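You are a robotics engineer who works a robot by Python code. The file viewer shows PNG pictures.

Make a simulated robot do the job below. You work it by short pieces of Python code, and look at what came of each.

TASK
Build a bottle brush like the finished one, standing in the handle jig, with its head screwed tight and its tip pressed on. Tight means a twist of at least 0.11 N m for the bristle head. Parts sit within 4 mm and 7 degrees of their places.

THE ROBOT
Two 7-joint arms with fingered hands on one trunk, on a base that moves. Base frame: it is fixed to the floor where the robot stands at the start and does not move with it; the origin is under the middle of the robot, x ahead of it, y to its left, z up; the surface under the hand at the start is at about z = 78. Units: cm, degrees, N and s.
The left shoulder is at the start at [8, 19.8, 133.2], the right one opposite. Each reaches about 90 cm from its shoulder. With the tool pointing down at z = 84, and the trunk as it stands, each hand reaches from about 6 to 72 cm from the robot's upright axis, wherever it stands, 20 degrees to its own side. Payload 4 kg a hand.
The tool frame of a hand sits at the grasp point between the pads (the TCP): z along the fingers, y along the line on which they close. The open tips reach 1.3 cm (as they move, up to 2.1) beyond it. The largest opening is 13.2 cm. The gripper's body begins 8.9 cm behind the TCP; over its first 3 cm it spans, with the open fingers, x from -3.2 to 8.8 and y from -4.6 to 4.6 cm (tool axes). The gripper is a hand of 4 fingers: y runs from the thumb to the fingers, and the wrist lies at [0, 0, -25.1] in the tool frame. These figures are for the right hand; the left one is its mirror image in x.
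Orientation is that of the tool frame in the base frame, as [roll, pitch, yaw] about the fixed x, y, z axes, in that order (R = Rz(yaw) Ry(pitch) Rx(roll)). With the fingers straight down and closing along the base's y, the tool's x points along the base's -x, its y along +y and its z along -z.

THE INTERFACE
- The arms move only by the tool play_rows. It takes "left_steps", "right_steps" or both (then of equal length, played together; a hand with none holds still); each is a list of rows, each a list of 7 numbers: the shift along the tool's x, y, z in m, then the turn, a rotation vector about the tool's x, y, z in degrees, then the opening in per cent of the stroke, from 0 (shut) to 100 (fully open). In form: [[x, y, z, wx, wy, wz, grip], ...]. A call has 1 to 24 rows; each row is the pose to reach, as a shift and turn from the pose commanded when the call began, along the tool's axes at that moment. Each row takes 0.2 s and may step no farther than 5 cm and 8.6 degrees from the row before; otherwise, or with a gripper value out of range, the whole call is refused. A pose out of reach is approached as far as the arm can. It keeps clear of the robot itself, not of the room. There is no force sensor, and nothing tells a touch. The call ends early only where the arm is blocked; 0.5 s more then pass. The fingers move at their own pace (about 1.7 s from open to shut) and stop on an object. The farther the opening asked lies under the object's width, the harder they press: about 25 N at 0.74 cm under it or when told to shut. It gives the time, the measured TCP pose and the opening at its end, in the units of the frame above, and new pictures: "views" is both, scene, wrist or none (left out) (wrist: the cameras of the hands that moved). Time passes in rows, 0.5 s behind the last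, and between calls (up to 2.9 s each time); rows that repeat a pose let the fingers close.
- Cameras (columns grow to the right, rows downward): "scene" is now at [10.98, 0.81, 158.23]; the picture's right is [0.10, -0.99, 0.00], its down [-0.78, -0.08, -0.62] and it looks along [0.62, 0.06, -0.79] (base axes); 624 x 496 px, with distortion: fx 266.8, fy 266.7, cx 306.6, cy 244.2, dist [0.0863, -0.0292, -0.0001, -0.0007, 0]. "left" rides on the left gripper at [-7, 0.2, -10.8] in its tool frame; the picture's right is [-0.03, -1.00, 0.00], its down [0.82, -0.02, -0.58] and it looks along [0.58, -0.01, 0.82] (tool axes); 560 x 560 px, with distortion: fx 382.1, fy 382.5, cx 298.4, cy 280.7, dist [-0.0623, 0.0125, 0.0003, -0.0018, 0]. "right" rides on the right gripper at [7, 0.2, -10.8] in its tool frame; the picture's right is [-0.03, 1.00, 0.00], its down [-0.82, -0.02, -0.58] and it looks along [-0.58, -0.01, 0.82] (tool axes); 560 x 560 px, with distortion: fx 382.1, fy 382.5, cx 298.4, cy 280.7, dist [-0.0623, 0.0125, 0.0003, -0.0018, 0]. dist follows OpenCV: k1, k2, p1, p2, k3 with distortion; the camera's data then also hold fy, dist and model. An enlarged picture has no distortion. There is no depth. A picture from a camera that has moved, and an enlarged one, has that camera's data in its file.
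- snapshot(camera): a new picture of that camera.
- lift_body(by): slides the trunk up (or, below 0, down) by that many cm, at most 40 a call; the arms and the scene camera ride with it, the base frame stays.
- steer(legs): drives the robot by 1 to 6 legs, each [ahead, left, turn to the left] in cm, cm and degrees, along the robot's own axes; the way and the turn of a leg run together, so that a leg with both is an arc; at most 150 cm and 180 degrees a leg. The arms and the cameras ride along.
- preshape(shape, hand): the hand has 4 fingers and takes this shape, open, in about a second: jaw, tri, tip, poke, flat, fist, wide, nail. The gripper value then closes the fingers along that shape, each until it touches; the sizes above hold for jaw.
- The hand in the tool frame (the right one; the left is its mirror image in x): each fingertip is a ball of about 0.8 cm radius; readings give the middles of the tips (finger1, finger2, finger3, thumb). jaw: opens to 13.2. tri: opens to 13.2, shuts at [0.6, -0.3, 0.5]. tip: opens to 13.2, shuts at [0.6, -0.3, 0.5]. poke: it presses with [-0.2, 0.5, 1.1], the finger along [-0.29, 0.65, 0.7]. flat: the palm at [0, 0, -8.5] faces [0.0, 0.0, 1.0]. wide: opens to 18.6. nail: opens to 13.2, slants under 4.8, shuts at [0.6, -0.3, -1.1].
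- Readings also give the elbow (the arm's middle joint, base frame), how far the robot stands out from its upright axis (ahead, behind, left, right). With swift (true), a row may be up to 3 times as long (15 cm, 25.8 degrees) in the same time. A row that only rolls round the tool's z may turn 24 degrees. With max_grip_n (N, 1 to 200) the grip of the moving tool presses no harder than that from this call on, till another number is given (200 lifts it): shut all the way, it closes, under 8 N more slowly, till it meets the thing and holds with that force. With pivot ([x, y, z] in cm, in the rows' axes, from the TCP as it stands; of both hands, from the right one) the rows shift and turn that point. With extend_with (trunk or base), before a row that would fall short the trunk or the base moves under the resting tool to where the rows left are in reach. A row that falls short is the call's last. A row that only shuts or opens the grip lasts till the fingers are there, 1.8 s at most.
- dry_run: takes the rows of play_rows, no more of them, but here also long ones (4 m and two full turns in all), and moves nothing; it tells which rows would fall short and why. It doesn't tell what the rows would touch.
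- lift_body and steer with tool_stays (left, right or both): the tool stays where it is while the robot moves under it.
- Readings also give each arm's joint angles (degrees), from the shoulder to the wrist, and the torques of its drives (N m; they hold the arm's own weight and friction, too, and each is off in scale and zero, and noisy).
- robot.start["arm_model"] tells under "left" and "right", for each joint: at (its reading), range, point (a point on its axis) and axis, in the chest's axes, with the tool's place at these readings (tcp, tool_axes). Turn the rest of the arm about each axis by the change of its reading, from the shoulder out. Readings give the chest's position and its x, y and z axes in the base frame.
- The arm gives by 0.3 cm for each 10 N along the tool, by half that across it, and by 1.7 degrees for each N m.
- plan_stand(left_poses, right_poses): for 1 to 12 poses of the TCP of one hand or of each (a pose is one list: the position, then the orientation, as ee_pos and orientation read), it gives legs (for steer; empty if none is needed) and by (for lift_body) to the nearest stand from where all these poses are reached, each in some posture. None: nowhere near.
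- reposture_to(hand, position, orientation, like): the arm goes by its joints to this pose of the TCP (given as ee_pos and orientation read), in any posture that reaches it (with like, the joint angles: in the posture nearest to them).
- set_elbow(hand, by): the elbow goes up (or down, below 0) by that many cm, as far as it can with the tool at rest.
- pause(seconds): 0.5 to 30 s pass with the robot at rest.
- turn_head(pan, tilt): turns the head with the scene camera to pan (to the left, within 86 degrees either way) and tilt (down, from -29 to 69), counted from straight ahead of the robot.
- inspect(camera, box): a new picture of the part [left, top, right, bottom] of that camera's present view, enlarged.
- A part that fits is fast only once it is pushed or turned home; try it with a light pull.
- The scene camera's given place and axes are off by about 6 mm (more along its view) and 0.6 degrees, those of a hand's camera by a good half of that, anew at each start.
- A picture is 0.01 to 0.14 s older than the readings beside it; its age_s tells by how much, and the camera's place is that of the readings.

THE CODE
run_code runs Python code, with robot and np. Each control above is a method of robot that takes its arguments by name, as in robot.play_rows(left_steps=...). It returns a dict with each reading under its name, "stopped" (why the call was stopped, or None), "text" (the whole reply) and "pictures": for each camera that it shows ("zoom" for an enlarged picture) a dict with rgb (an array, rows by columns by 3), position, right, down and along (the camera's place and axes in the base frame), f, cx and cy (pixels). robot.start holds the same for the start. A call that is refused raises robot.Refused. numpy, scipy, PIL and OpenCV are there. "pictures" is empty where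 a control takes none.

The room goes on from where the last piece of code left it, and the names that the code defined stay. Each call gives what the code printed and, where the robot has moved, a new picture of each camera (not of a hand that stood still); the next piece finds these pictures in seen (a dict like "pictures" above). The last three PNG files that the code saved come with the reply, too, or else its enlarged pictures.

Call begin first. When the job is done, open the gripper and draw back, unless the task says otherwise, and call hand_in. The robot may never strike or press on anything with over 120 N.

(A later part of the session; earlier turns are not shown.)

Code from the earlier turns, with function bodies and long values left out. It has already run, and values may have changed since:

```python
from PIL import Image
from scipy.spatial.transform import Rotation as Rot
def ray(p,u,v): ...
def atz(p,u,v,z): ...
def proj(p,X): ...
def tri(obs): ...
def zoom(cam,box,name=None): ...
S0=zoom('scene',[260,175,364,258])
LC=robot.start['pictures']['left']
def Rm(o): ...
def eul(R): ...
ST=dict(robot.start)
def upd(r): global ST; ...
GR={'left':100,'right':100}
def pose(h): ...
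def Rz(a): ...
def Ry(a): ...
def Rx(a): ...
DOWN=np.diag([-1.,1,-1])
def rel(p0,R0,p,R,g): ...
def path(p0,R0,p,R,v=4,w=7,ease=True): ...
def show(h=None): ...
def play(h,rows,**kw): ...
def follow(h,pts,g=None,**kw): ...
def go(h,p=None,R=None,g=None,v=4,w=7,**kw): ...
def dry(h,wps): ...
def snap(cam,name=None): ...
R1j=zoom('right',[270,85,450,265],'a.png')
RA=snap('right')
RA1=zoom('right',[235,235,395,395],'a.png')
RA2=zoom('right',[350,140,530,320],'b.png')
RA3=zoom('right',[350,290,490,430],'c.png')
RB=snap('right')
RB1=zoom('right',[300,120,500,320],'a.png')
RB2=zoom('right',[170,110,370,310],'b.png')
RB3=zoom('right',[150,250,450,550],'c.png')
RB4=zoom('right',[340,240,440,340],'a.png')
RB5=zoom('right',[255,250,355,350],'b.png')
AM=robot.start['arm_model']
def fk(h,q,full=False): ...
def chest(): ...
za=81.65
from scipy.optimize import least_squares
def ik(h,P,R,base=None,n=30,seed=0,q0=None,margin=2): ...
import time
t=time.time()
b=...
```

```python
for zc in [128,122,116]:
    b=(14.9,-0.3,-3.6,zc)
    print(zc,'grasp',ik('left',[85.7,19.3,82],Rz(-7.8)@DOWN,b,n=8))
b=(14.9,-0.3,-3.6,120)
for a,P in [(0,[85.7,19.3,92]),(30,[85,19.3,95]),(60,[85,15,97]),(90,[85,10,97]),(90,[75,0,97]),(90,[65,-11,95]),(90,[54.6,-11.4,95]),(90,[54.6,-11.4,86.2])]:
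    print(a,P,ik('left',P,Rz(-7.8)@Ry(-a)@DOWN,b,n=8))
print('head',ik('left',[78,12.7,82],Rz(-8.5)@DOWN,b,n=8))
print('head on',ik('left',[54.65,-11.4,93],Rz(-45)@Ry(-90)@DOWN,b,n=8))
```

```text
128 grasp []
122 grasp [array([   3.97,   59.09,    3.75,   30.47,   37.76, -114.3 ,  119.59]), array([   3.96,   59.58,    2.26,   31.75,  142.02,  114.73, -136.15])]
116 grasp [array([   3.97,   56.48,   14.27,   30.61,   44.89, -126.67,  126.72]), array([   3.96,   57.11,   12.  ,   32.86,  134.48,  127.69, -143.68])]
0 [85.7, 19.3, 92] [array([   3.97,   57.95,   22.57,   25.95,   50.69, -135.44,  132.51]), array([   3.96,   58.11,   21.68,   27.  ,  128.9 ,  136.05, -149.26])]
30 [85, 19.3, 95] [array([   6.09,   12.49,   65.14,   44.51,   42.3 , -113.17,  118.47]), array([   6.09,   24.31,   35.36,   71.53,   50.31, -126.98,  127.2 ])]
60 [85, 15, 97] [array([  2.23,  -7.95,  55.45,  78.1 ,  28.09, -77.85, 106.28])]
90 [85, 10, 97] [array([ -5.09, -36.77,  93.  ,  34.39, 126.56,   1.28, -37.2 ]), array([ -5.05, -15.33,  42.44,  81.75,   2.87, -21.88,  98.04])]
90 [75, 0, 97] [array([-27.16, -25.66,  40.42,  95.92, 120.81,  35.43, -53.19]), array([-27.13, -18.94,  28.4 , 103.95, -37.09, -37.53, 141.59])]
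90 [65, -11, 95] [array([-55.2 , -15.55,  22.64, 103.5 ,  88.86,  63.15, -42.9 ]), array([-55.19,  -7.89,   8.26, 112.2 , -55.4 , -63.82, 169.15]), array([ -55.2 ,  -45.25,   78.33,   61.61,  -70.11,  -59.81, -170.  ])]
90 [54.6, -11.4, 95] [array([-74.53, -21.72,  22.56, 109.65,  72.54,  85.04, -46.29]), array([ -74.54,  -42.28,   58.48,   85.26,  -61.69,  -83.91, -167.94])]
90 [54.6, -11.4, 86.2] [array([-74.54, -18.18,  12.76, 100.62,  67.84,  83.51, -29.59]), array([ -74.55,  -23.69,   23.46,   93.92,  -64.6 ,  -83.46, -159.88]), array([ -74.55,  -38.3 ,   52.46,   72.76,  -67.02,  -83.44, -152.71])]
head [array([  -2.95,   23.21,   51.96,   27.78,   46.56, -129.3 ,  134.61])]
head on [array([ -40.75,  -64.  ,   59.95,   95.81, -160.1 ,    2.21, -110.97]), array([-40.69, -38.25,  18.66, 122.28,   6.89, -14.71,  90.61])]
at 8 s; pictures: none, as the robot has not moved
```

```python
def follow(h,pts,g=None,**kw):
    g=GR[h] if g is None else g
    p0,R0=pose(h)
    for i in range(0,len(pts),24):
        ch=pts[i:i+24]
        r=play(h,[rel(p0,R0,p,R,g) for p,R in ch],**kw)
        if r['stopped'] or 'out of reach' in r['text'] or 'short' in r['text']:
            print('!!',[l for l in r['text'].split('\n') if 'reach' in l or 'short' in l or 'block' in l or 'stop' in l]); return r
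        p0,R0=ch[-1]
    return r
go('right',[62,-25,108],Rz(-4)@DOWN)
go('left',[64,22,108],Rz(-4)@DOWN)
s=ik('left',[65,22,108],Rz(-7.8)@DOWN,n=10);print(s)
```

```text
!! ['right hand out of reach, approached as far as the arm can: row 10 (row 10: joint 3, 6 at its end (1 is at the shoulder); short by 3.7 cm and 0.0 degrees)']
right at [ 64.14 -18.31 105.34] err [ 2.14  6.69 -2.66] rot err [ 0.26 -0.52 -0.3 ] q [-7.1, -10.9, 89.7, 40.0, 105.2, 164.9, 22.4]
!! ["left hand out of reach, approached as far as the arm can: row 1 (row 1: the arm would meet the robot's body; short by 1.6 cm and 0.0 degrees)"]
left at [ 51.55  19.64 100.24] err [-12.45  -2.36  -7.76] rot err [0.01 0.1  0.2 ] q [6.1, -58.4, 93.7, 81.4, 110.5, 158.8, -165.6]
[]
at 12 s; pictures: scene, right, left
```

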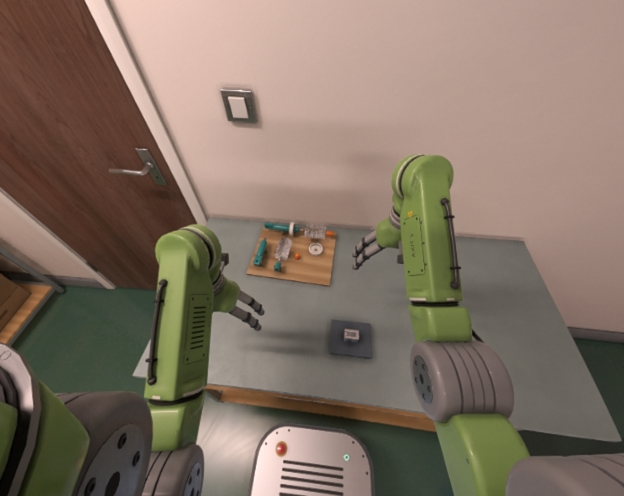

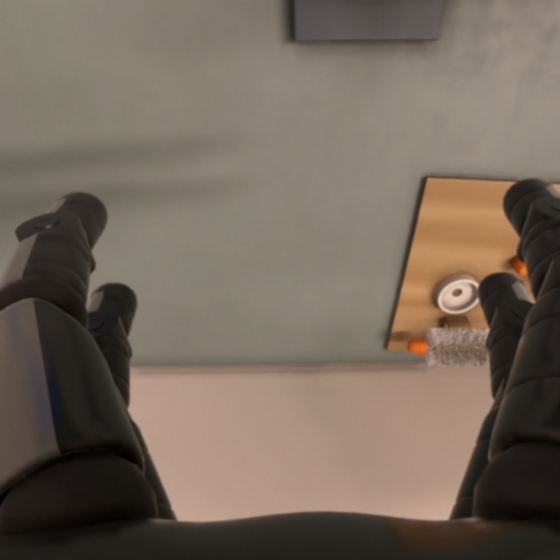

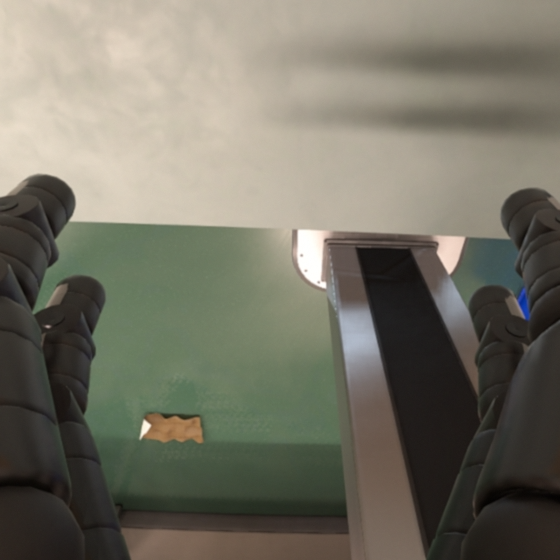

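```python
Rt=Rz(-7.8)@Ry(-25)@DOWN
s=ik('left',[72,22,103],Rt,n=12);print(s)
like=[x for x in s if x[5]<0][0]
try:
    r=upd(robot.reposture_to(hand='left',position=[72,22,103],orientation=list(map(float,eul(Rt))),like=list(map(float,like))))
    print(r['text'])
except robot.Refused as e: print('refused',e)
```

```text
[array([  11.2 ,  -17.65,   68.77,   73.31,   50.  , -124.55,  121.  ])]
time: 20.4
left_ee_pos: [72.01, 22.02, 103.0]
left_orientation: [180.0, 25.1, 172.3]
left_opening: 13.2
left_shape: jaw
left_fingertips: [[-1.8, 7.41, 0.48], [1.84, 7.37, 0.47], [1.84, -7.4, 0.47], [-1.79, -7.41, 0.51]]
left_joint angles: [11.2, -20.9, 78.4, 66.8, 49.6, -124.0, 120.7]
left_joint torques: [0.92, 10.16, 12.35, 5.97, 0.14, 0.35, 0.08]
left_elbow: [34.34, 19.94, 111.41]
right_ee_pos: [64.13, -18.26, 105.34]
right_orientation: [179.7, 0.5, 175.7]
right_opening: 13.21
right_shape: jaw
right_fingertips: [[1.75, 7.42, 0.61], [-1.82, 7.44, 0.52], [-1.83, -7.41, 0.58], [1.88, -7.35, 0.52]]
right_joint angles: [-7.1, -10.8, 96.1, 33.5, 104.9, 165.1, 22.2]
right_joint torques: [-0.07, 7.74, 11.66, 5.14, -0.02, 0.02, 0.08]
right_elbow: [35.14, -20.03, 118.9]
trunk travel left (down, up): [-76.2, 7.8]
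robot x, y, heading: [14.89, -0.33, -3.6]
stands out: [59.0, 27.5, 34.8, 27.5]
chest position: [15.12, -0.59, 133.23]
chest axes: [[0.9977, -0.0684, -0.0022], [0.0684, 0.9977, -0.0003], [0.0022, 0.0001, 1.0]]
head pan, tilt: [5.8, 51.7]
at 20 s; pictures: scene, left
```

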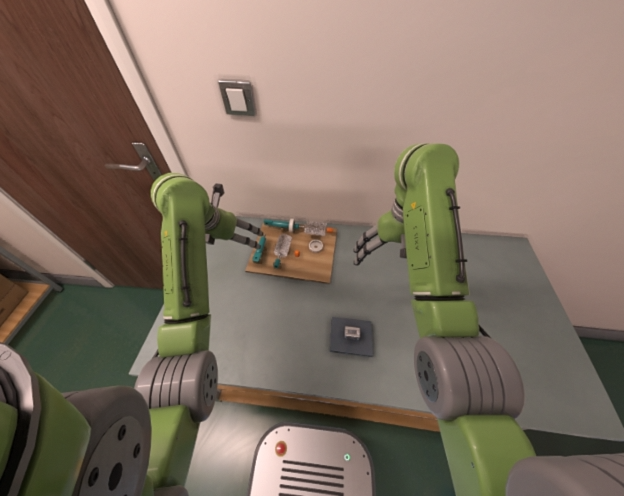

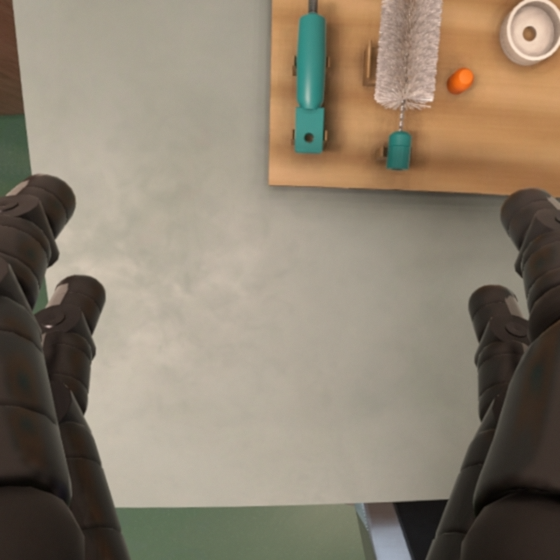

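```python
LA=zoom('left',[240,0,460,220])
r=upd(robot.lift_body(by=-10));show()
go('left',[80,20,93],Rz(-7.8)@Ry(-15)@DOWN,g=45)
LB=zoom('left',[190,40,410,260],'a.png')
go('left',[85.7,19.3,90],Rz(-7.8)@DOWN,g=40)
LCz=zoom('left',[160,60,440,340],'b.png')
print(ST['left_fingertips'],ST['left_opening'])
```

```text
left pos [72.01, 22.03, 103.01] ori [180.0, 25.2, 172.2] open 13.2 q [11.2, -20.8, 78.4, 66.8, 49.5, -123.9, 120.6] elb [34.34, 19.94, 111.41]
right pos [64.12, -18.26, 105.33] ori [179.7, 0.5, 175.7] open 13.21 q [-7.1, -10.8, 96.1, 33.6, 104.9, 165.1, 22.2] elb [35.14, -20.03, 118.9]
left at [79.99 19.99 93.02] err [-0.01 -0.01  0.02] rot err [0.11 0.09 0.03] q [6.4, 7.4, 56.8, 41.9, 38.5, -111.1, 116.1]
left at [85.81 19.22 89.78] err [ 0.11 -0.08 -0.22] rot err [-0.07  0.21  0.1 ] q [4.5, 60.4, 9.0, 13.8, 30.9, -100.1, 112.5]
[[-1.77, 3.38, 0.53], [1.83, 3.44, 0.45], [1.83, -3.44, 0.55], [-1.82, -3.53, 0.48]] 5.25
at 25 s; pictures: scene, left, a.png, b.png
```

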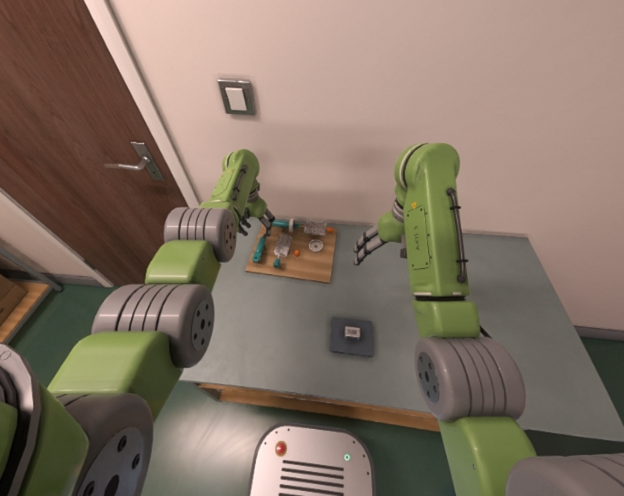

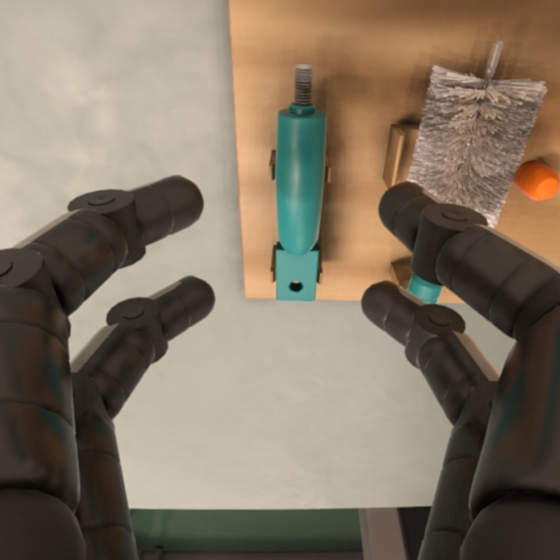

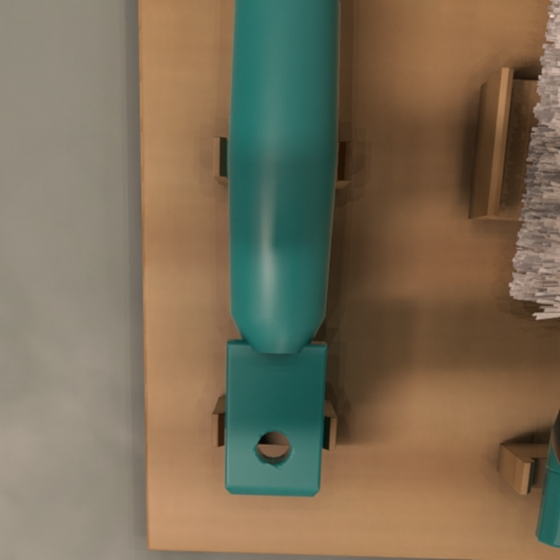

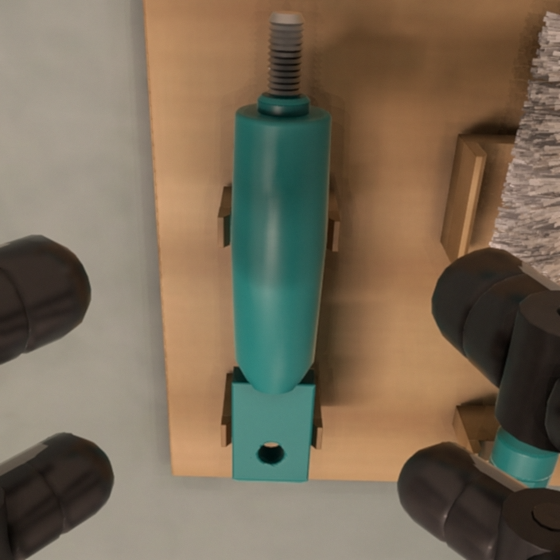

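```python
print(r['text'])
print('hole',tri([(LB,272,448),(LCz,271,453)]),tri([(RB1,340,224),(LCz,271,453)]),tri([(RB1,340,224),(LB,272,448)]))
for n,uv in dict(stud=(286,17),boss=(284,101),shL=(235,117),shR=(330,119),midL=(232,250),midR=(325,252),tL=(232,479),tR=(309,480)).items(): print(n,atz(LCz,*uv,81.65 if n[0]!='t' else 82.15))
print('cradle',atz(LCz,222,216,81.5),atz(LCz,226,246,81.5),atz(LCz,337,220,81.5),atz(LCz,336,250,81.5))
print(ST['text'])
```

```text
time: 21.8
left_ee_pos: [72.01, 22.03, 103.01]
left_orientation: [180.0, 25.2, 172.2]
left_opening: 13.2
left_shape: jaw
left_fingertips: [[-1.8, 7.41, 0.48], [1.84, 7.37, 0.47], [1.84, -7.4, 0.47], [-1.79, -7.41, 0.51]]
left_joint angles: [11.2, -20.8, 78.4, 66.8, 49.5, -123.9, 120.6]
left_joint torques: [0.87, 9.73, 12.42, 6.25, 0.19, 0.31, 0.13]
left_elbow: [34.34, 19.94, 111.41]
right_ee_pos: [64.12, -18.26, 105.33]
right_orientation: [179.7, 0.5, 175.7]
right_opening: 13.21
right_shape: jaw
right_fingertips: [[1.75, 7.42, 0.61], [-1.82, 7.44, 0.52], [-1.83, -7.41, 0.58], [1.88, -7.35, 0.52]]
right_joint angles: [-7.1, -10.8, 96.1, 33.6, 104.9, 165.1, 22.2]
right_joint torques: [-0.18, 7.55, 11.92, 5.08, -0.05, 0.04, 0.07]
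right_elbow: [35.14, -20.03, 118.9]
right hand out of reach, approached as far as the arm can: row 1
trunk travel left (down, up): [-74.3, 9.7]
robot x, y, heading: [14.89, -0.33, -3.6]
stands out: [59.0, 27.5, 34.8, 27.5]
chest position: [15.11, -0.59, 133.23]
chest axes: [[0.9977, -0.0684, -0.0021], [0.0684, 0.9977, -0.0003], [0.0021, 0.0002, 1.0]]
head pan, tilt: [5.8, 51.7]
hole (array([79.77, 20.05, 82.14]), [0.005370803562913317, 0.005370803562913448]) (array([79.74, 20.07, 82.12]), [0.021693480136578628, 0.02169348013657404]) (array([79.76, 20.08, 82.1 ]), [0.021181114361100872, 0.021181114361096806])
stud [91.22 18.42 81.65]
boss [89.52 18.64 81.65]
shL [89.3  19.82 81.65]
shR [89.01 17.59 81.65]
midL [86.08 20.36 81.65]
midR [85.76 17.94 81.65]
tL [78.91 21.37 82.15]
tR [78.6  18.98 82.15]
cradle [86.95 20.5  81.5 ] [86.15 20.52 81.5 ] [86.52 17.57 81.5 ] [85.72 17.65 81.5 ]
time: 24.6
left_ee_pos: [85.81, 19.22, 89.78]
left_orientation: [-179.9, -0.2, 172.3]
left_opening: 5.25
left_shape: jaw
left_fingertips: [[-1.77, 3.38, 0.53], [1.83, 3.44, 0.45], [1.83, -3.44, 0.55], [-1.82, -3.53, 0.48]]
left_joint angles: [4.5, 60.4, 9.0, 13.8, 30.9, -100.1, 112.5]
left_joint torques: [0.77, 21.83, 12.82, 6.47, 0.07, 0.04, 0.1]
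left_elbow: [55.78, 19.36, 122.26]
right_ee_pos: [64.11, -18.42, 105.22]
right_orientation: [179.7, 0.5, 175.7]
right_opening: 13.21
right_shape: jaw
right_fingertips: [[1.75, 7.42, 0.61], [-1.82, 7.44, 0.52], [-1.83, -7.41, 0.58], [1.88, -7.35, 0.52]]
right_joint angles: [-7.2, -11.2, 97.1, 33.1, 104.9, 165.1, 22.2]
right_joint torques: [0.23, 7.85, 11.84, 4.88, -0.03, 0.09, 0.05]
right_elbow: [35.25, -19.75, 118.91]
left joints allow a turn about the tool's z of: [280.0, -60.0]
trunk travel left (down, up): [-74.3, 9.7]
robot x, y, heading: [14.89, -0.33, -3.6]
stands out: [79.1, 27.5, 31.5, 27.5]
chest position: [15.25, -0.52, 133.24]
chest axes: [[0.9977, -0.0683, -0.0032], [0.0683, 0.9977, -0.0002], [0.0032, 0.0, 1.0]]
head pan, tilt: [5.8, 51.7]
at 25 s; pictures: none, as the robot has not moved
```

```python
go('right',[68,-24,97],Rz(-4)@Ry(-25)@DOWN)
go('right',[68,-24,97],Rz(-4)@Ry(-25)@DOWN)
r=upd(robot.lift_body(by=-11,tool_stays='both'));show();print(ST['chest position'],r['stopped'])
```

```text
right at [ 68.07 -23.77  97.22] err [0.07 0.23 0.22] rot err [-0.09  0.01 -0.04] q [-0.3, -21.3, 65.7, 78.5, 138.5, 120.8, 48.9]
right at [ 67.87 -24.06  96.91] err [-0.13 -0.06 -0.09] rot err [-0.09  0.01 -0.04] q [0.2, -21.7, 65.4, 78.8, 138.9, 120.4, 48.8]
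left pos [85.92, 19.31, 89.95] ori [-180.0, 0.0, 172.3] open 5.25 q [4.5, 56.4, 20.3, 10.4, 33.3, -105.3, 114.9] elb [55.3, 18.92, 120.42]
right pos [67.97, -24.1, 97.07] ori [-179.9, 25.0, 176.0] open 13.21 q [0.1, -19.4, 64.7, 80.8, 135.6, 125.8, 45.5] elb [30.17, -21.4, 105.18]
[15.23, -0.5, 130.02] None
at 30 s; pictures: scene, right
```

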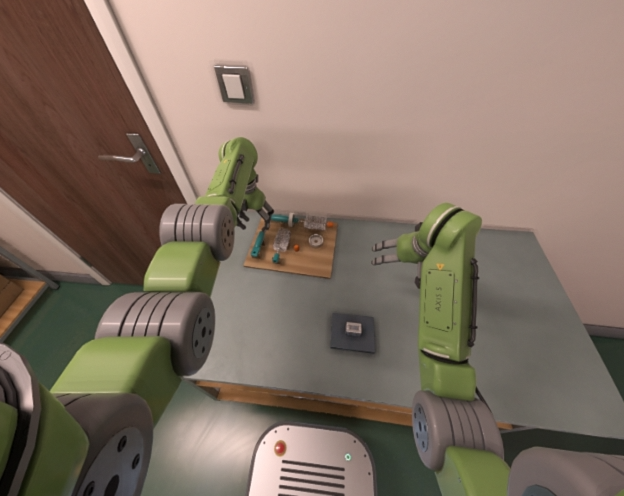

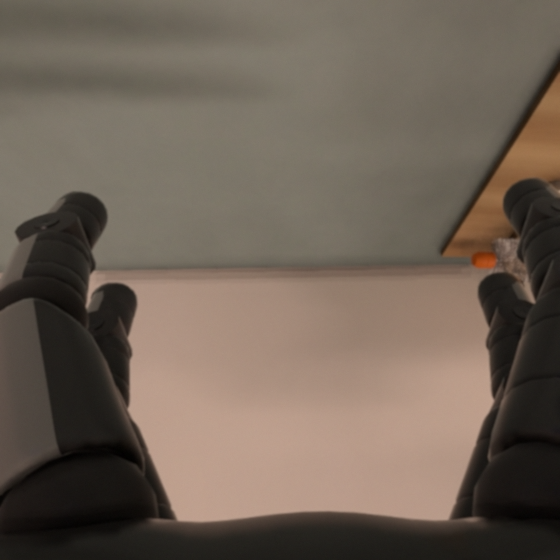

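```python
def brief(r):
    skip=('time','left_','right_','stands','chest axes','head pan')
    print(' | '.join(l for l in r['text'].split('\n') if not l.startswith(skip)))
brief(r)
print(ik('left',[86.2,19.1,82.15],Rz(-7.5)@DOWN,n=6))
```

```text
right hand out of reach, approached as far as the arm can: row 1 | trunk travel left (down, up): [-71.0, 13.0] | robot x, y, heading: [14.89, -0.33, -3.6] | chest position: [15.23, -0.5, 130.02]
[]
at 30 s; pictures: none, as the robot has not moved
```

```python
go('right',[70,-26,103],Rz(-4)@Ry(-45)@DOWN)
r=upd(robot.lift_body(by=-8,tool_stays='left'));brief(r);show()
```

```text
right at [ 69.95 -25.99 102.96] err [-0.05  0.01 -0.04] rot err [-0.09 -0.29  0.13] q [3.4, -23.1, 57.7, 98.3, 148.7, 106.1, 53.8]
trunk travel left (down, up): [-64.0, 20.0] | robot x, y, heading: [14.89, -0.33, -3.6] | chest position: [15.05, -0.52, 122.91]
left pos [85.88, 19.22, 90.05] ori [-180.0, 0.0, 172.3] open 5.25 q [4.5, 55.3, 32.2, 7.5, 38.9, -116.3, 120.6] elb [54.87, 19.08, 116.55]
right pos [69.87, -25.9, 95.07] ori [-179.7, 45.1, 176.2] open 13.21 q [3.5, -21.0, 52.4, 101.2, 148.9, 105.8, 53.9] elb [27.42, -21.56, 94.87]
at 33 s; pictures: scene, right
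```

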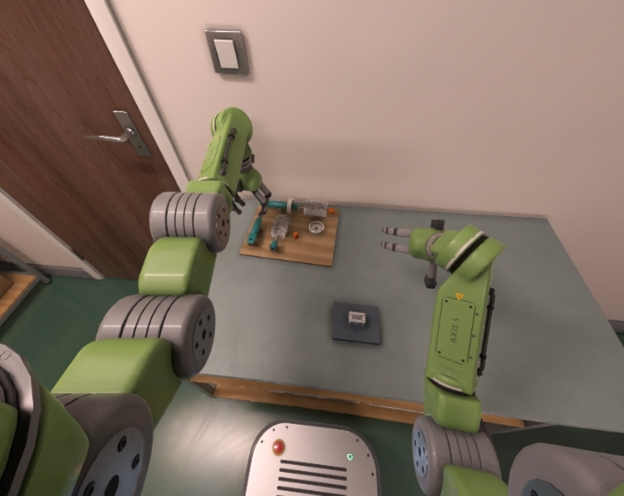

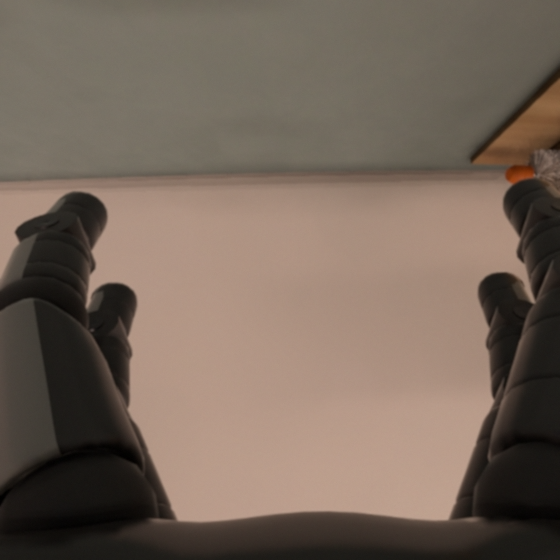

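```python
Rh=Rz(-8.0)@DOWN
go('left',[86.1,19.14,85.5],Rh,g=32,v=2)
go('left',[86.1,19.14,82.15],Rh,g=32,v=1.2)
p=zoom('left',[140,80,460,400],'a.png');print(ST['left_fingertips'])
```

```text
left at [85.86 19.22 85.28] err [-0.24  0.08 -0.22] rot err [ 0.1  -0.01  0.3 ] q [4.4, 54.4, 23.8, 14.8, 37.5, -113.7, 119.2]
left at [86.26 19.18 82.22] err [0.16 0.04 0.07] rot err [-0.1   0.01 -0.2 ] q [4.4, 58.6, 14.5, 15.2, 34.1, -107.0, 115.4]
[[-1.84, 2.86, 0.47], [1.82, 2.9, 0.5], [1.85, -2.88, 0.48], [-1.79, -2.9, 0.54]]
at 36 s; pictures: scene, left, a.png
```

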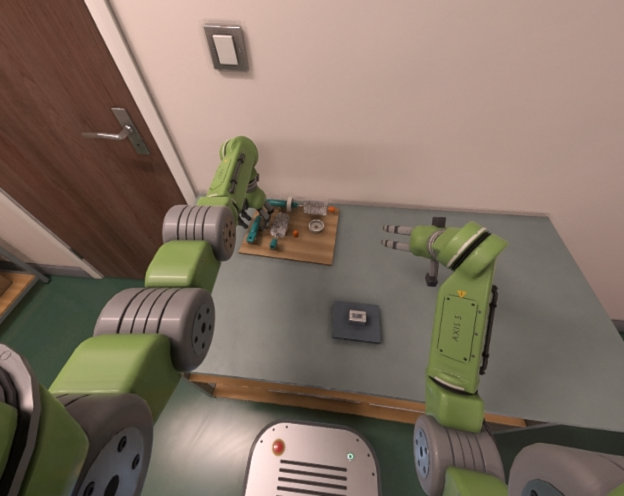

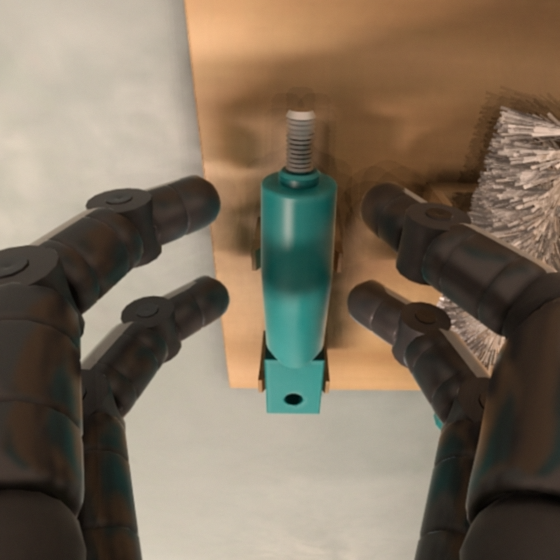

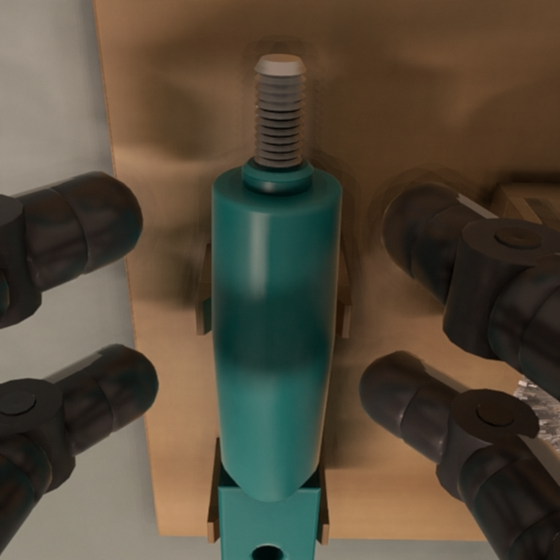

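```python
def nudge(h,d=(0,0,0),rv=(0,0,0),g=None,n=1,hold=0,**kw):
    # shift d (cm) and turn rv (deg), both in base axes, from the commanded pose
    p0,R0=pose(h); g=GR[h] if g is None else g
    d=R0.T@np.array(d,float)/100; w=R0.T@np.array(rv,float)
    rows=[[*(d*s),*(w*s),g] for s in list(np.arange(1,n+1)/n)+[1]*hold]
    r=play(h,rows,**kw)
    if 'reach' in r['text']: brief(r)
    return r
def grip(h,g,n=2,**kw):
    r=play(h,[[0,0,0,0,0,0,g]]*n,**kw); print(h,'opening',ST[h+'_opening'],'tips',ST[h+'_fingertips']); return r
nudge('left',(-0.1,-0.12,0))
grip('left',0,n=3,max_grip_n=20);show('left')
G1=zoom('left',[140,90,460,430],'a.png')
nudge('left',(0,0,5),n=6);show('left')
G2=zoom('left',[140,90,460,430],'b.png');print(ST['left_fingertips'])
```

```text
left opening 1.65 tips [[-1.82, 1.71, 0.57], [1.82, 1.58, 0.53], [1.8, -1.6, 0.44], [-1.75, -1.57, 0.44]]
left pos [86.17, 19.01, 82.37] ori [-179.9, 0.0, 171.8] open 1.65 q [4.3, 57.7, 15.5, 15.3, 34.3, -107.4, 115.7] elb [55.54, 18.79, 111.82]
left pos [86.15, 19.06, 87.36] ori [-180.0, -0.1, 171.7] open 1.68 q [4.2, 55.6, 24.2, 16.7, 40.2, -118.7, 121.6] elb [55.44, 18.9, 113.0]
[[-1.82, 1.71, 0.57], [1.82, 1.58, 0.53], [1.8, -1.6, 0.44], [-1.75, -1.57, 0.44]]
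at 40 s; pictures: scene, left, a.png, b.png
```

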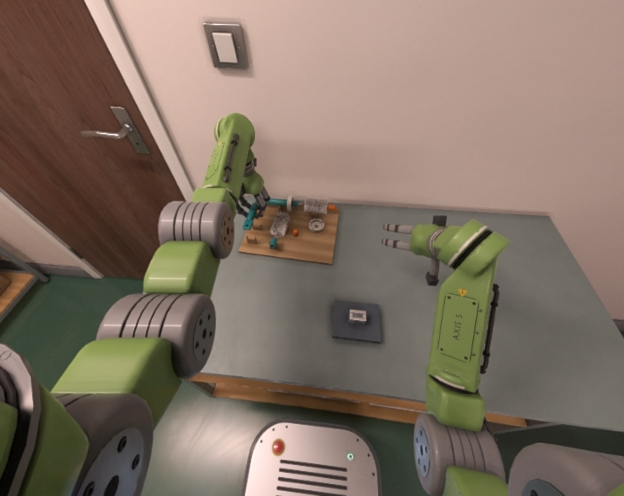

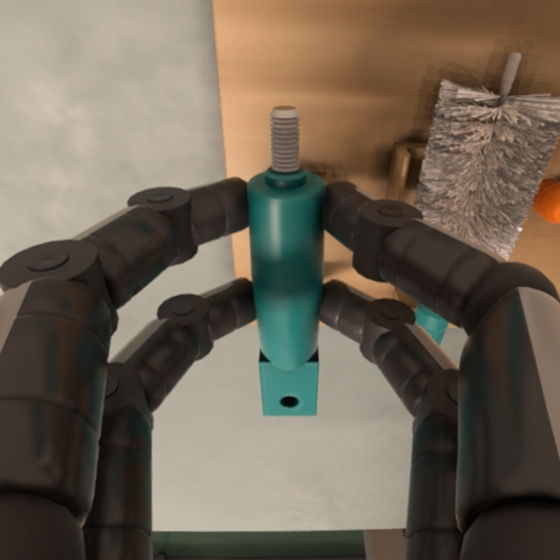

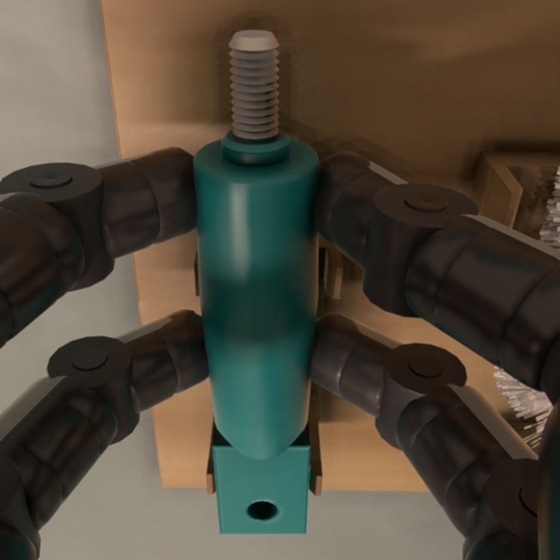

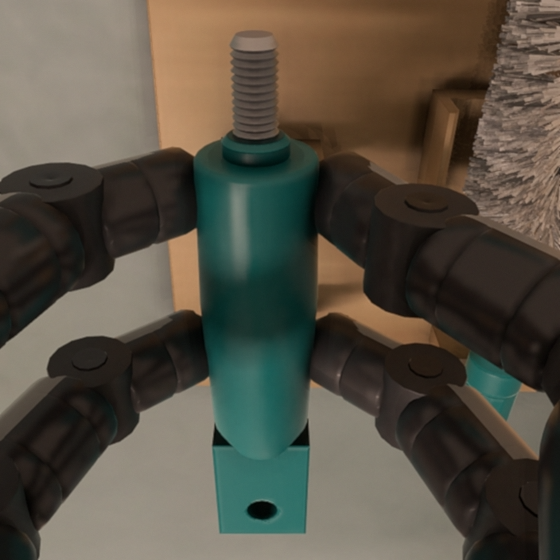

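```python
go('left',[83,19,94],Rz(-8)@Ry(-20)@DOWN,v=2.5,w=5)
go('left',[76,10,98],Rz(-4.5)@Ry(-90)@DOWN,v=2.5,w=5)
RH=Rz(-4.5)@Ry(-90)@DOWN
CAMUP_R=Ry(-90)@Rz(180)@DOWN  # right tool horizontal along +x, camera on top
for b in [(3,-12,-3.6,123),(0,-18,-3.6,123)]:
    print(b,ik('left',[54.65,-11.4,86.5],RH,b,q0=ST['left_joint angles']),ik('left',[54.65,-11.4,94],RH,b,q0=ST['left_joint angles']))
    print('  R',ik('right',[52,-27,90],Rz(70)@Ry(10)@CAMUP_R,b,n=8))
show()
```

```text
left at [82.83 19.05 94.19] err [-0.17  0.05  0.19] rot err [ 0.07 -0.21  0.03] q [5.6, 15.4, 62.8, 41.5, 46.4, -123.7, 124.6]
left at [76.05  9.75 97.9 ] err [ 0.05 -0.25 -0.1 ] rot err [-0.14  0.14 -0.1 ] q [-10.3, -29.5, 37.7, 101.9, -19.5, -25.7, 121.1]
(3, -12, -3.6, 123) [] [array([-40.04, -14.99,  -3.78, 123.48, -60.01, -48.19, 170.  ])]
  R [array([  24.44,  -18.67,   56.08,   56.28,  122.56, -122.14,   44.45])]
(0, -18, -3.6, 123) [] [array([-23.88, -23.24,   8.25, 118.37, -53.51, -30.61, 156.38])]
  R [array([  14.49,  -14.12,   47.06,   63.29,  114.57, -108.38,   41.24])]
left pos [76.05, 9.75, 97.9] ori [-131.6, 89.8, -136.2] open 1.67 q [-10.3, -29.5, 37.7, 101.9, -19.5, -25.7, 121.1] elb [21.88, 19.18, 90.76]
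right pos [69.97, -26.03, 94.97] ori [-179.7, 45.1, 176.2] open 13.21 q [3.4, -24.3, 60.6, 96.1, 148.9, 105.7, 54.0] elb [27.28, -21.39, 94.84]
at 45 s; pictures: scene, left
```

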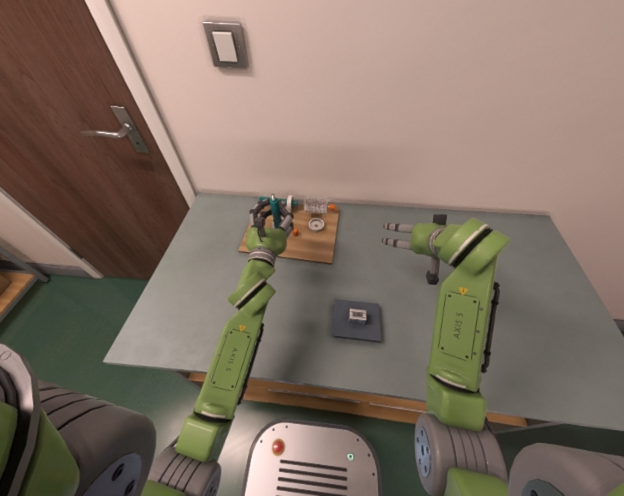

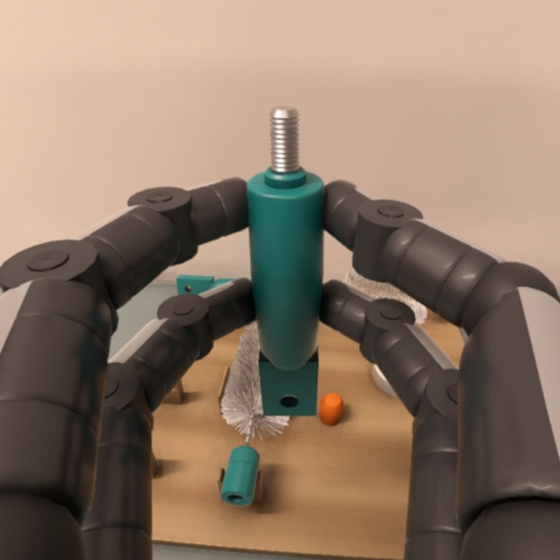

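```python
for b in [(-4,-18,-3.6,123),(-4,-18,-3.6,115),(-6,-21,-3.6,118),(0,-12,-20,116),(-4,-12,-3.6,113)]:
    print(b,ik('left',[54.65,-11.4,86.5],RH,b,q0=ST['left_joint angles']),ik('left',[54.65,-11.4,94],RH,b,q0=ST['left_joint angles']))
    print('  R',ik('right',[52,-27,90],Rz(70)@Ry(10)@CAMUP_R,b,n=6))
```

```text
(-4, -18, -3.6, 123) [] [array([-19.91, -16.8 ,   8.23, 113.14, -46.8 , -27.56, 148.35])]
  R [array([  12.82,   -6.17,   47.12,   52.65,  113.08, -105.45,   37.53])]
(-4, -18, -3.6, 115) [array([-19.91, -17.11,   9.06, 113.49, -45.08, -28.17, 146.8 ])] [array([-19.89, -22.18,  24.74, 115.41, -26.26, -38.77, 131.47])]
  R [array([  12.82,   -7.78,   53.71,   60.23,  114.25, -108.62,   51.43])]
(-6, -21, -3.6, 118) [array([-12.5 , -14.53,   5.95, 108.8 , -44.58, -17.84, 142.53])] [array([-12.49, -19.98,  20.41, 112.39, -20.34, -29.51, 123.01])]
  R [array([   8.31,   -4.23,   49.2 ,   56.21,  109.98, -101.38,   43.94])]
(0, -12, -20, 116) [] [array([-20.76, -33.12,  21.61, 125.7 , -47.74, -49.68, 155.79])]
  R [array([   1.62,   -0.4 ,   53.38,   48.1 ,  118.35, -114.5 ,   48.56])]
(-4, -12, -3.6, 113) [array([-30.63, -11.43,   9.15, 111.9 , -48.95, -40.81, 154.8 ])] [array([-30.62, -14.36,  22.8 , 113.97, -33.66, -49.94, 141.08])]
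  R [array([  20.22,   -4.27,   57.74,   52.91,  121.69, -118.87,   55.88])]
at 45 s; pictures: none, as the robot has not moved
```

```python
for uv in [(553,185),(512,285),(528,318)]: print(atz(LC,*uv,0),atz(LC,*uv,15))
r=upd(robot.turn_head(pan=-80,tilt=65)); SR=r['pictures']['scene']
Image.fromarray(SR['rgb']).save('a.png')
print('rear wall',atz(LC,200,500,0),atz(LC,300,510,0))
```

```text
[  0.89 -59.93   0.  ] [  6.34 -49.06  15.  ]
[-37.1  -60.01  -0.  ] [-26.46 -49.12  15.  ]
[-52.65 -72.18  -0.  ] [-39.88 -59.63  15.  ]
rear wall [-204.17   73.92    0.  ] [-215.77   11.93    0.  ]
at 47 s; pictures: scene, a.png
```

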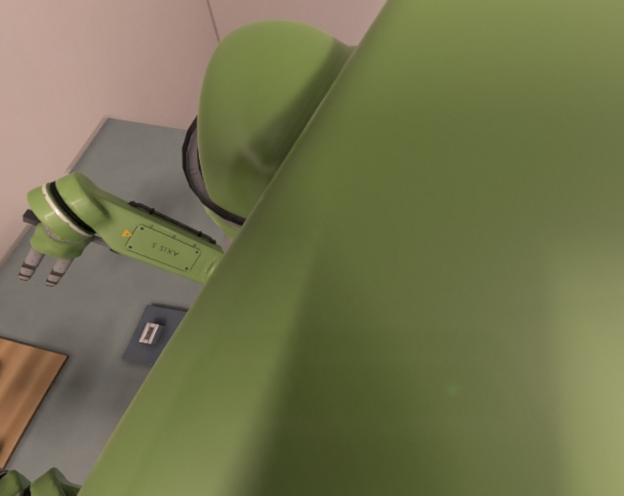

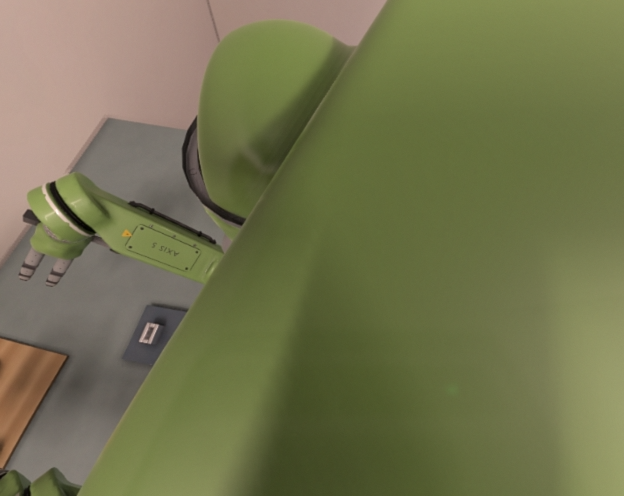

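```python
r=upd(robot.turn_head(pan=-5,tilt=58))
Rt=Rz(0)@Rz(180)@DOWN
for P in ([40,-48,92],[45,-50,92]):
    print(ik('right',P,Rt,n=8))
dry('right',[([55,-45,92],Rz(-4)@Ry(-10)@DOWN),([45,-50,92],Rz(-90)@DOWN),([45,-50,92],Rz(-160)@DOWN)])
dry('right',[([55,-45,92],Rz(-4)@Ry(-10)@DOWN),([45,-50,92],Rz(90)@DOWN),([45,-50,92],Rz(180)@DOWN)])
```

```text
[]
[]
right hand would fall short: row 2, 3 (row 2: joint 3, 6 at its end (1 is at the shoulder); short by 3.5 cm and 27.0 degrees; the last pose is in reach with the trunk moved by 5.0 cm; with extend_with the robot looks for a place from which the rows are in reach)
right fingertips at the last pose, as now bent (base frame): [[49.3, -56.2, 91.5], [45.9, -57.4, 91.5], [40.8, -43.5, 91.5], [44.2, -42.3, 91.5]]
right hand would fall short: row 2, 3 (row 2: joint 3, 6 at its end (1 is at the shoulder); short by 5.6 cm and 48.0 degrees; the last pose is in reach with the trunk moved by 5.0 cm; with extend_with the robot looks for a place from which the rows are in reach)
right fingertips at the last pose, as now bent (base frame): [[46.9, -57.3, 91.5], [43.3, -57.3, 91.5], [43.3, -42.5, 91.6], [46.9, -42.5, 91.5]]
at 49 s; pictures: scene
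```

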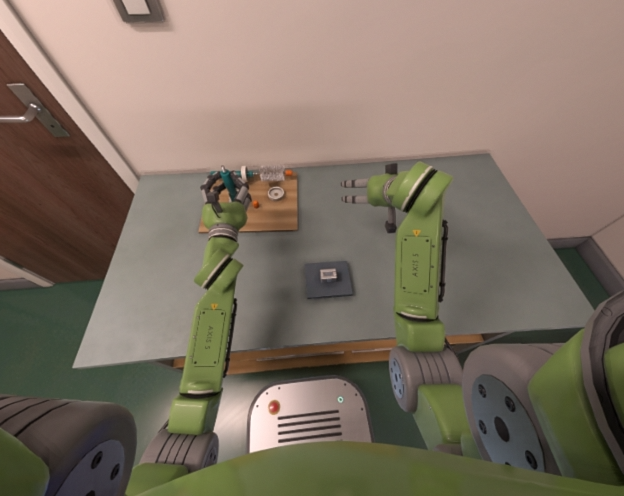

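```python
r=upd(robot.steer(legs=[[-19,-1.5,0]]));brief(r);show()
for P,R in [([30,-45,88],Rz(-20)@Ry(-20)@Rz(180)@DOWN),([35,-45,92],Rz(-20)@Ry(-30)@Rz(180)@DOWN),([45,-40,92],Rz(0)@Ry(-25)@Rz(180)@DOWN)]:
    print(ik('right',P,R,n=10))
```

```text
trunk travel left (down, up): [-62.6, 21.4] | robot x, y, heading: [-4.07, -0.67, -3.8] | chest position: [-4.07, -0.6, 121.55]
left pos [57.07, 9.74, 97.89] ori [-134.7, 89.8, -139.2] open 1.67 q [-10.3, -29.4, 37.6, 101.8, -19.5, -25.7, 121.0] elb [2.97, 18.95, 90.78]
right pos [50.89, -26.03, 94.94] ori [-179.7, 45.1, 176.3] open 13.21 q [3.4, -24.2, 60.6, 96.1, 148.9, 105.6, 54.0] elb [8.14, -21.53, 95.06]
[array([  43.75,  -37.17,   70.91,   93.11,   63.27, -139.57,  120.64])]
[array([  40.05,  -32.48,   68.19,   96.7 ,   60.  , -131.43,  120.01])]
[array([  27.22,  -16.97,   72.02,   72.97,   62.92, -134.22,  114.87])]
at 51 s; pictures: scene, right, left
```

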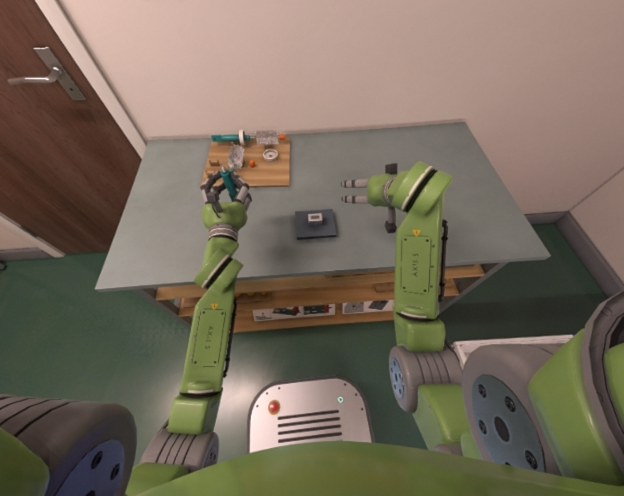

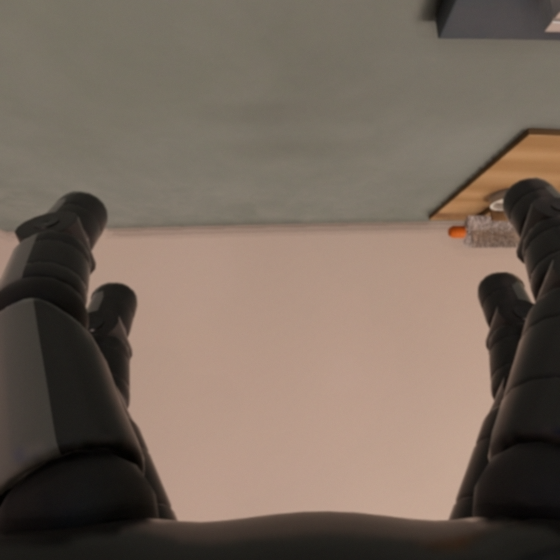

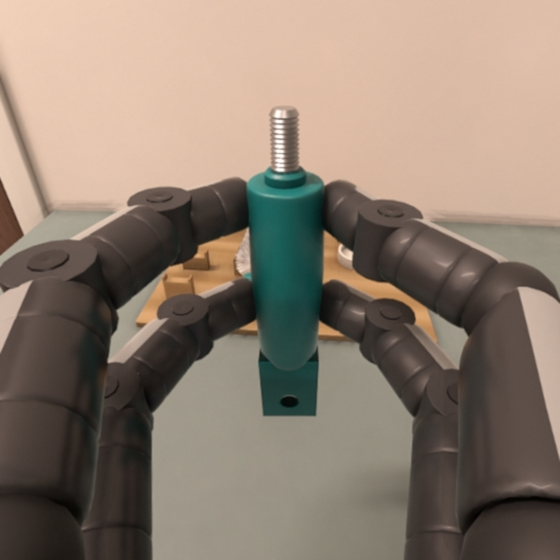

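```python
def repost(h,P,R,like=None):
    try:
        kw={} if like is None else dict(like=list(map(float,like)))
        r=upd(robot.reposture_to(hand=h,position=list(map(float,P)),orientation=list(map(float,eul(R))),**kw)); brief(r); show(h); return r
    except robot.Refused as e: print('refused',e)
SB=seen['scene']
print('white',[atz(SB,455,341,z) for z in (0,20,35)])
go('right',[42,-40,100],Rz(-10)@Ry(-45)@DOWN)
repost('right',[30,-45,97],Rz(-10)@Ry(-35)@Rz(180)@DOWN,like=[40,-32,68,96,60,-131,120])
```

```text
white [array([ 26.12, -82.18,   0.  ]), array([ 23.38, -71.18,  20.  ]), array([ 21.32, -62.93,  35.  ])]
right at [ 42.13 -39.81  99.93] err [ 0.13  0.19 -0.07] rot err [-0.17 -0.17  0.06] q [32.1, -30.0, 69.3, 101.5, 156.5, 121.6, 31.9]
refused it found no way there; nothing moved
at 53 s; pictures: scene, right
```

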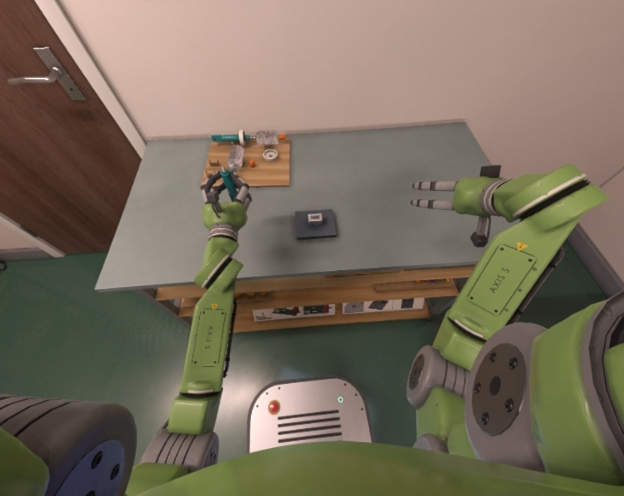

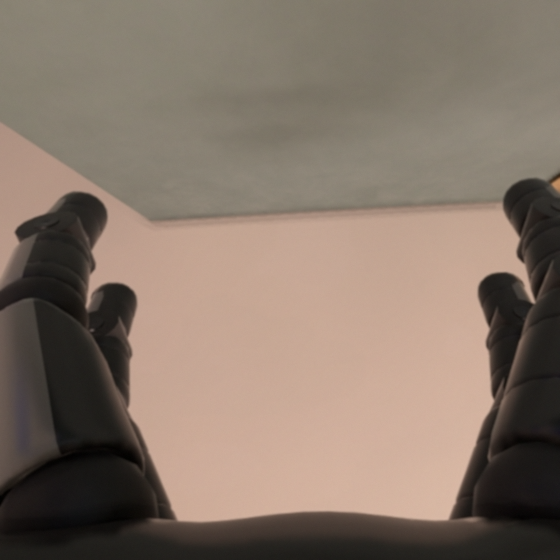

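```python
print([l for l in ST['text'].split('\n') if 'allow' in l])
def roll(h,a,step=20,dz=0,g=None,hold=0,**kw):
    n=int(np.ceil(abs(a)/step));g=GR[h] if g is None else g
    r=play(h,[[0,0,dz/100*s,0,0,a*s,g] for s in list(np.arange(1,n+1)/n)+[1]*hold],**kw)
    if 'reach' in r['text']: brief(r)
    return r
roll('right',-180);show('right')
go('right',[33,-44,95],Rz(-10)@Ry(-35)@Rz(180)@DOWN)
```

```text
["right joints allow a turn about the tool's z of: [150.0, -170.0]"]
right pos [42.13, -39.92, 99.97] ori [179.9, -45.2, -9.6] open 13.21 q [32.0, -39.2, 80.5, 94.1, 160.5, 113.9, -145.6] elb [4.78, -22.64, 98.42]
right at [ 33.01 -44.1   95.01] err [ 0.01 -0.1   0.01] rot err [ 0.14 -0.13  0.11] q [48.3, -41.6, 78.0, 97.3, 154.9, 132.6, -168.7]
at 56 s; pictures: scene, right, left
```

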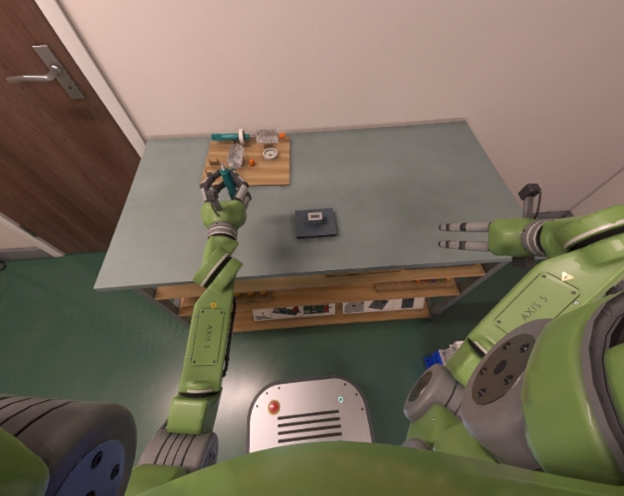

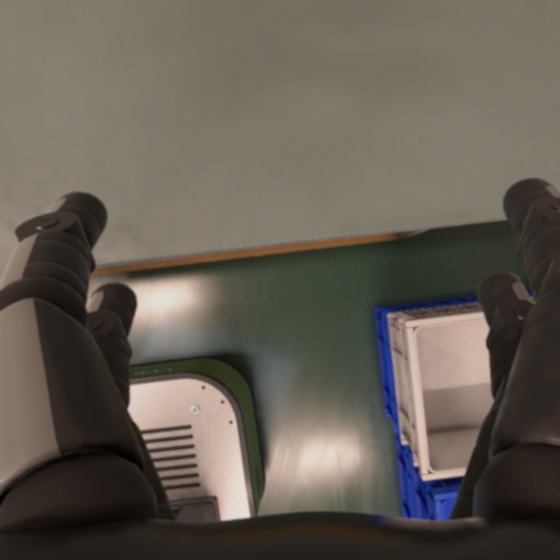

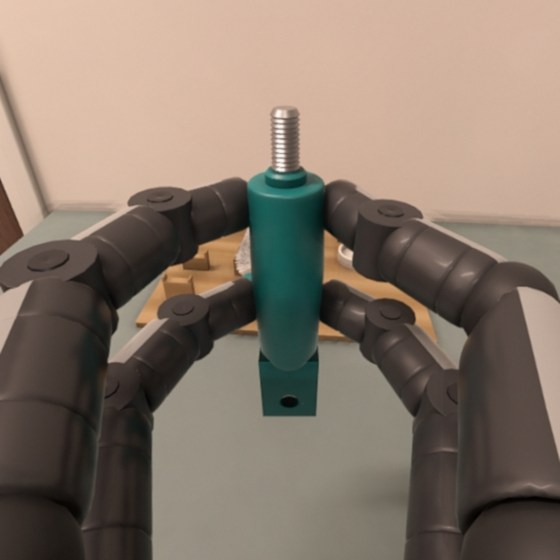

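```python
p=seen['right'];print(atz(p,375,310,0),atz(p,402,515,0),atz(p,262,470,0))
go('right',[55,-30,102],Rz(0)@Ry(-45)@Rz(180)@DOWN)
r=upd(robot.steer(legs=[[1,-16.5,0]]));brief(r);show()
RO=Rz(70)@Ry(10)@CAMUP_R
s=ik('right',[50,-30,100],RO,n=10);print(s)
```

```text
[ 20.29 -61.98   0.  ] [-39.69 -58.73   0.  ] [-18.71 -21.59   0.  ]
right at [ 55.27 -30.15 101.74] err [ 0.27 -0.15 -0.26] rot err [-0.07  0.5  -0.47] q [10.8, -9.3, 68.7, 80.2, 150.1, 117.9, -138.9]
trunk travel left (down, up): [-61.9, 22.1] | robot x, y, heading: [-4.24, -17.12, -3.7] | chest position: [-4.15, -17.45, 120.94]
left pos [56.99, -7.09, 97.84] ori [-152.7, 89.8, -157.2] open 1.65 q [-10.3, -31.8, 42.1, 100.0, -19.3, -26.0, 120.9] elb [2.71, 2.73, 90.77]
right pos [55.13, -47.17, 101.82] ori [179.9, -44.5, -0.6] open 13.21 q [10.8, -9.3, 68.7, 80.2, 150.1, 117.8, -138.9] elb [15.62, -40.97, 98.9]
[array([  17.84,   -8.31,   57.2 ,   63.79,  120.74, -117.34,   61.46])]
at 61 s; pictures: scene, right, left
```

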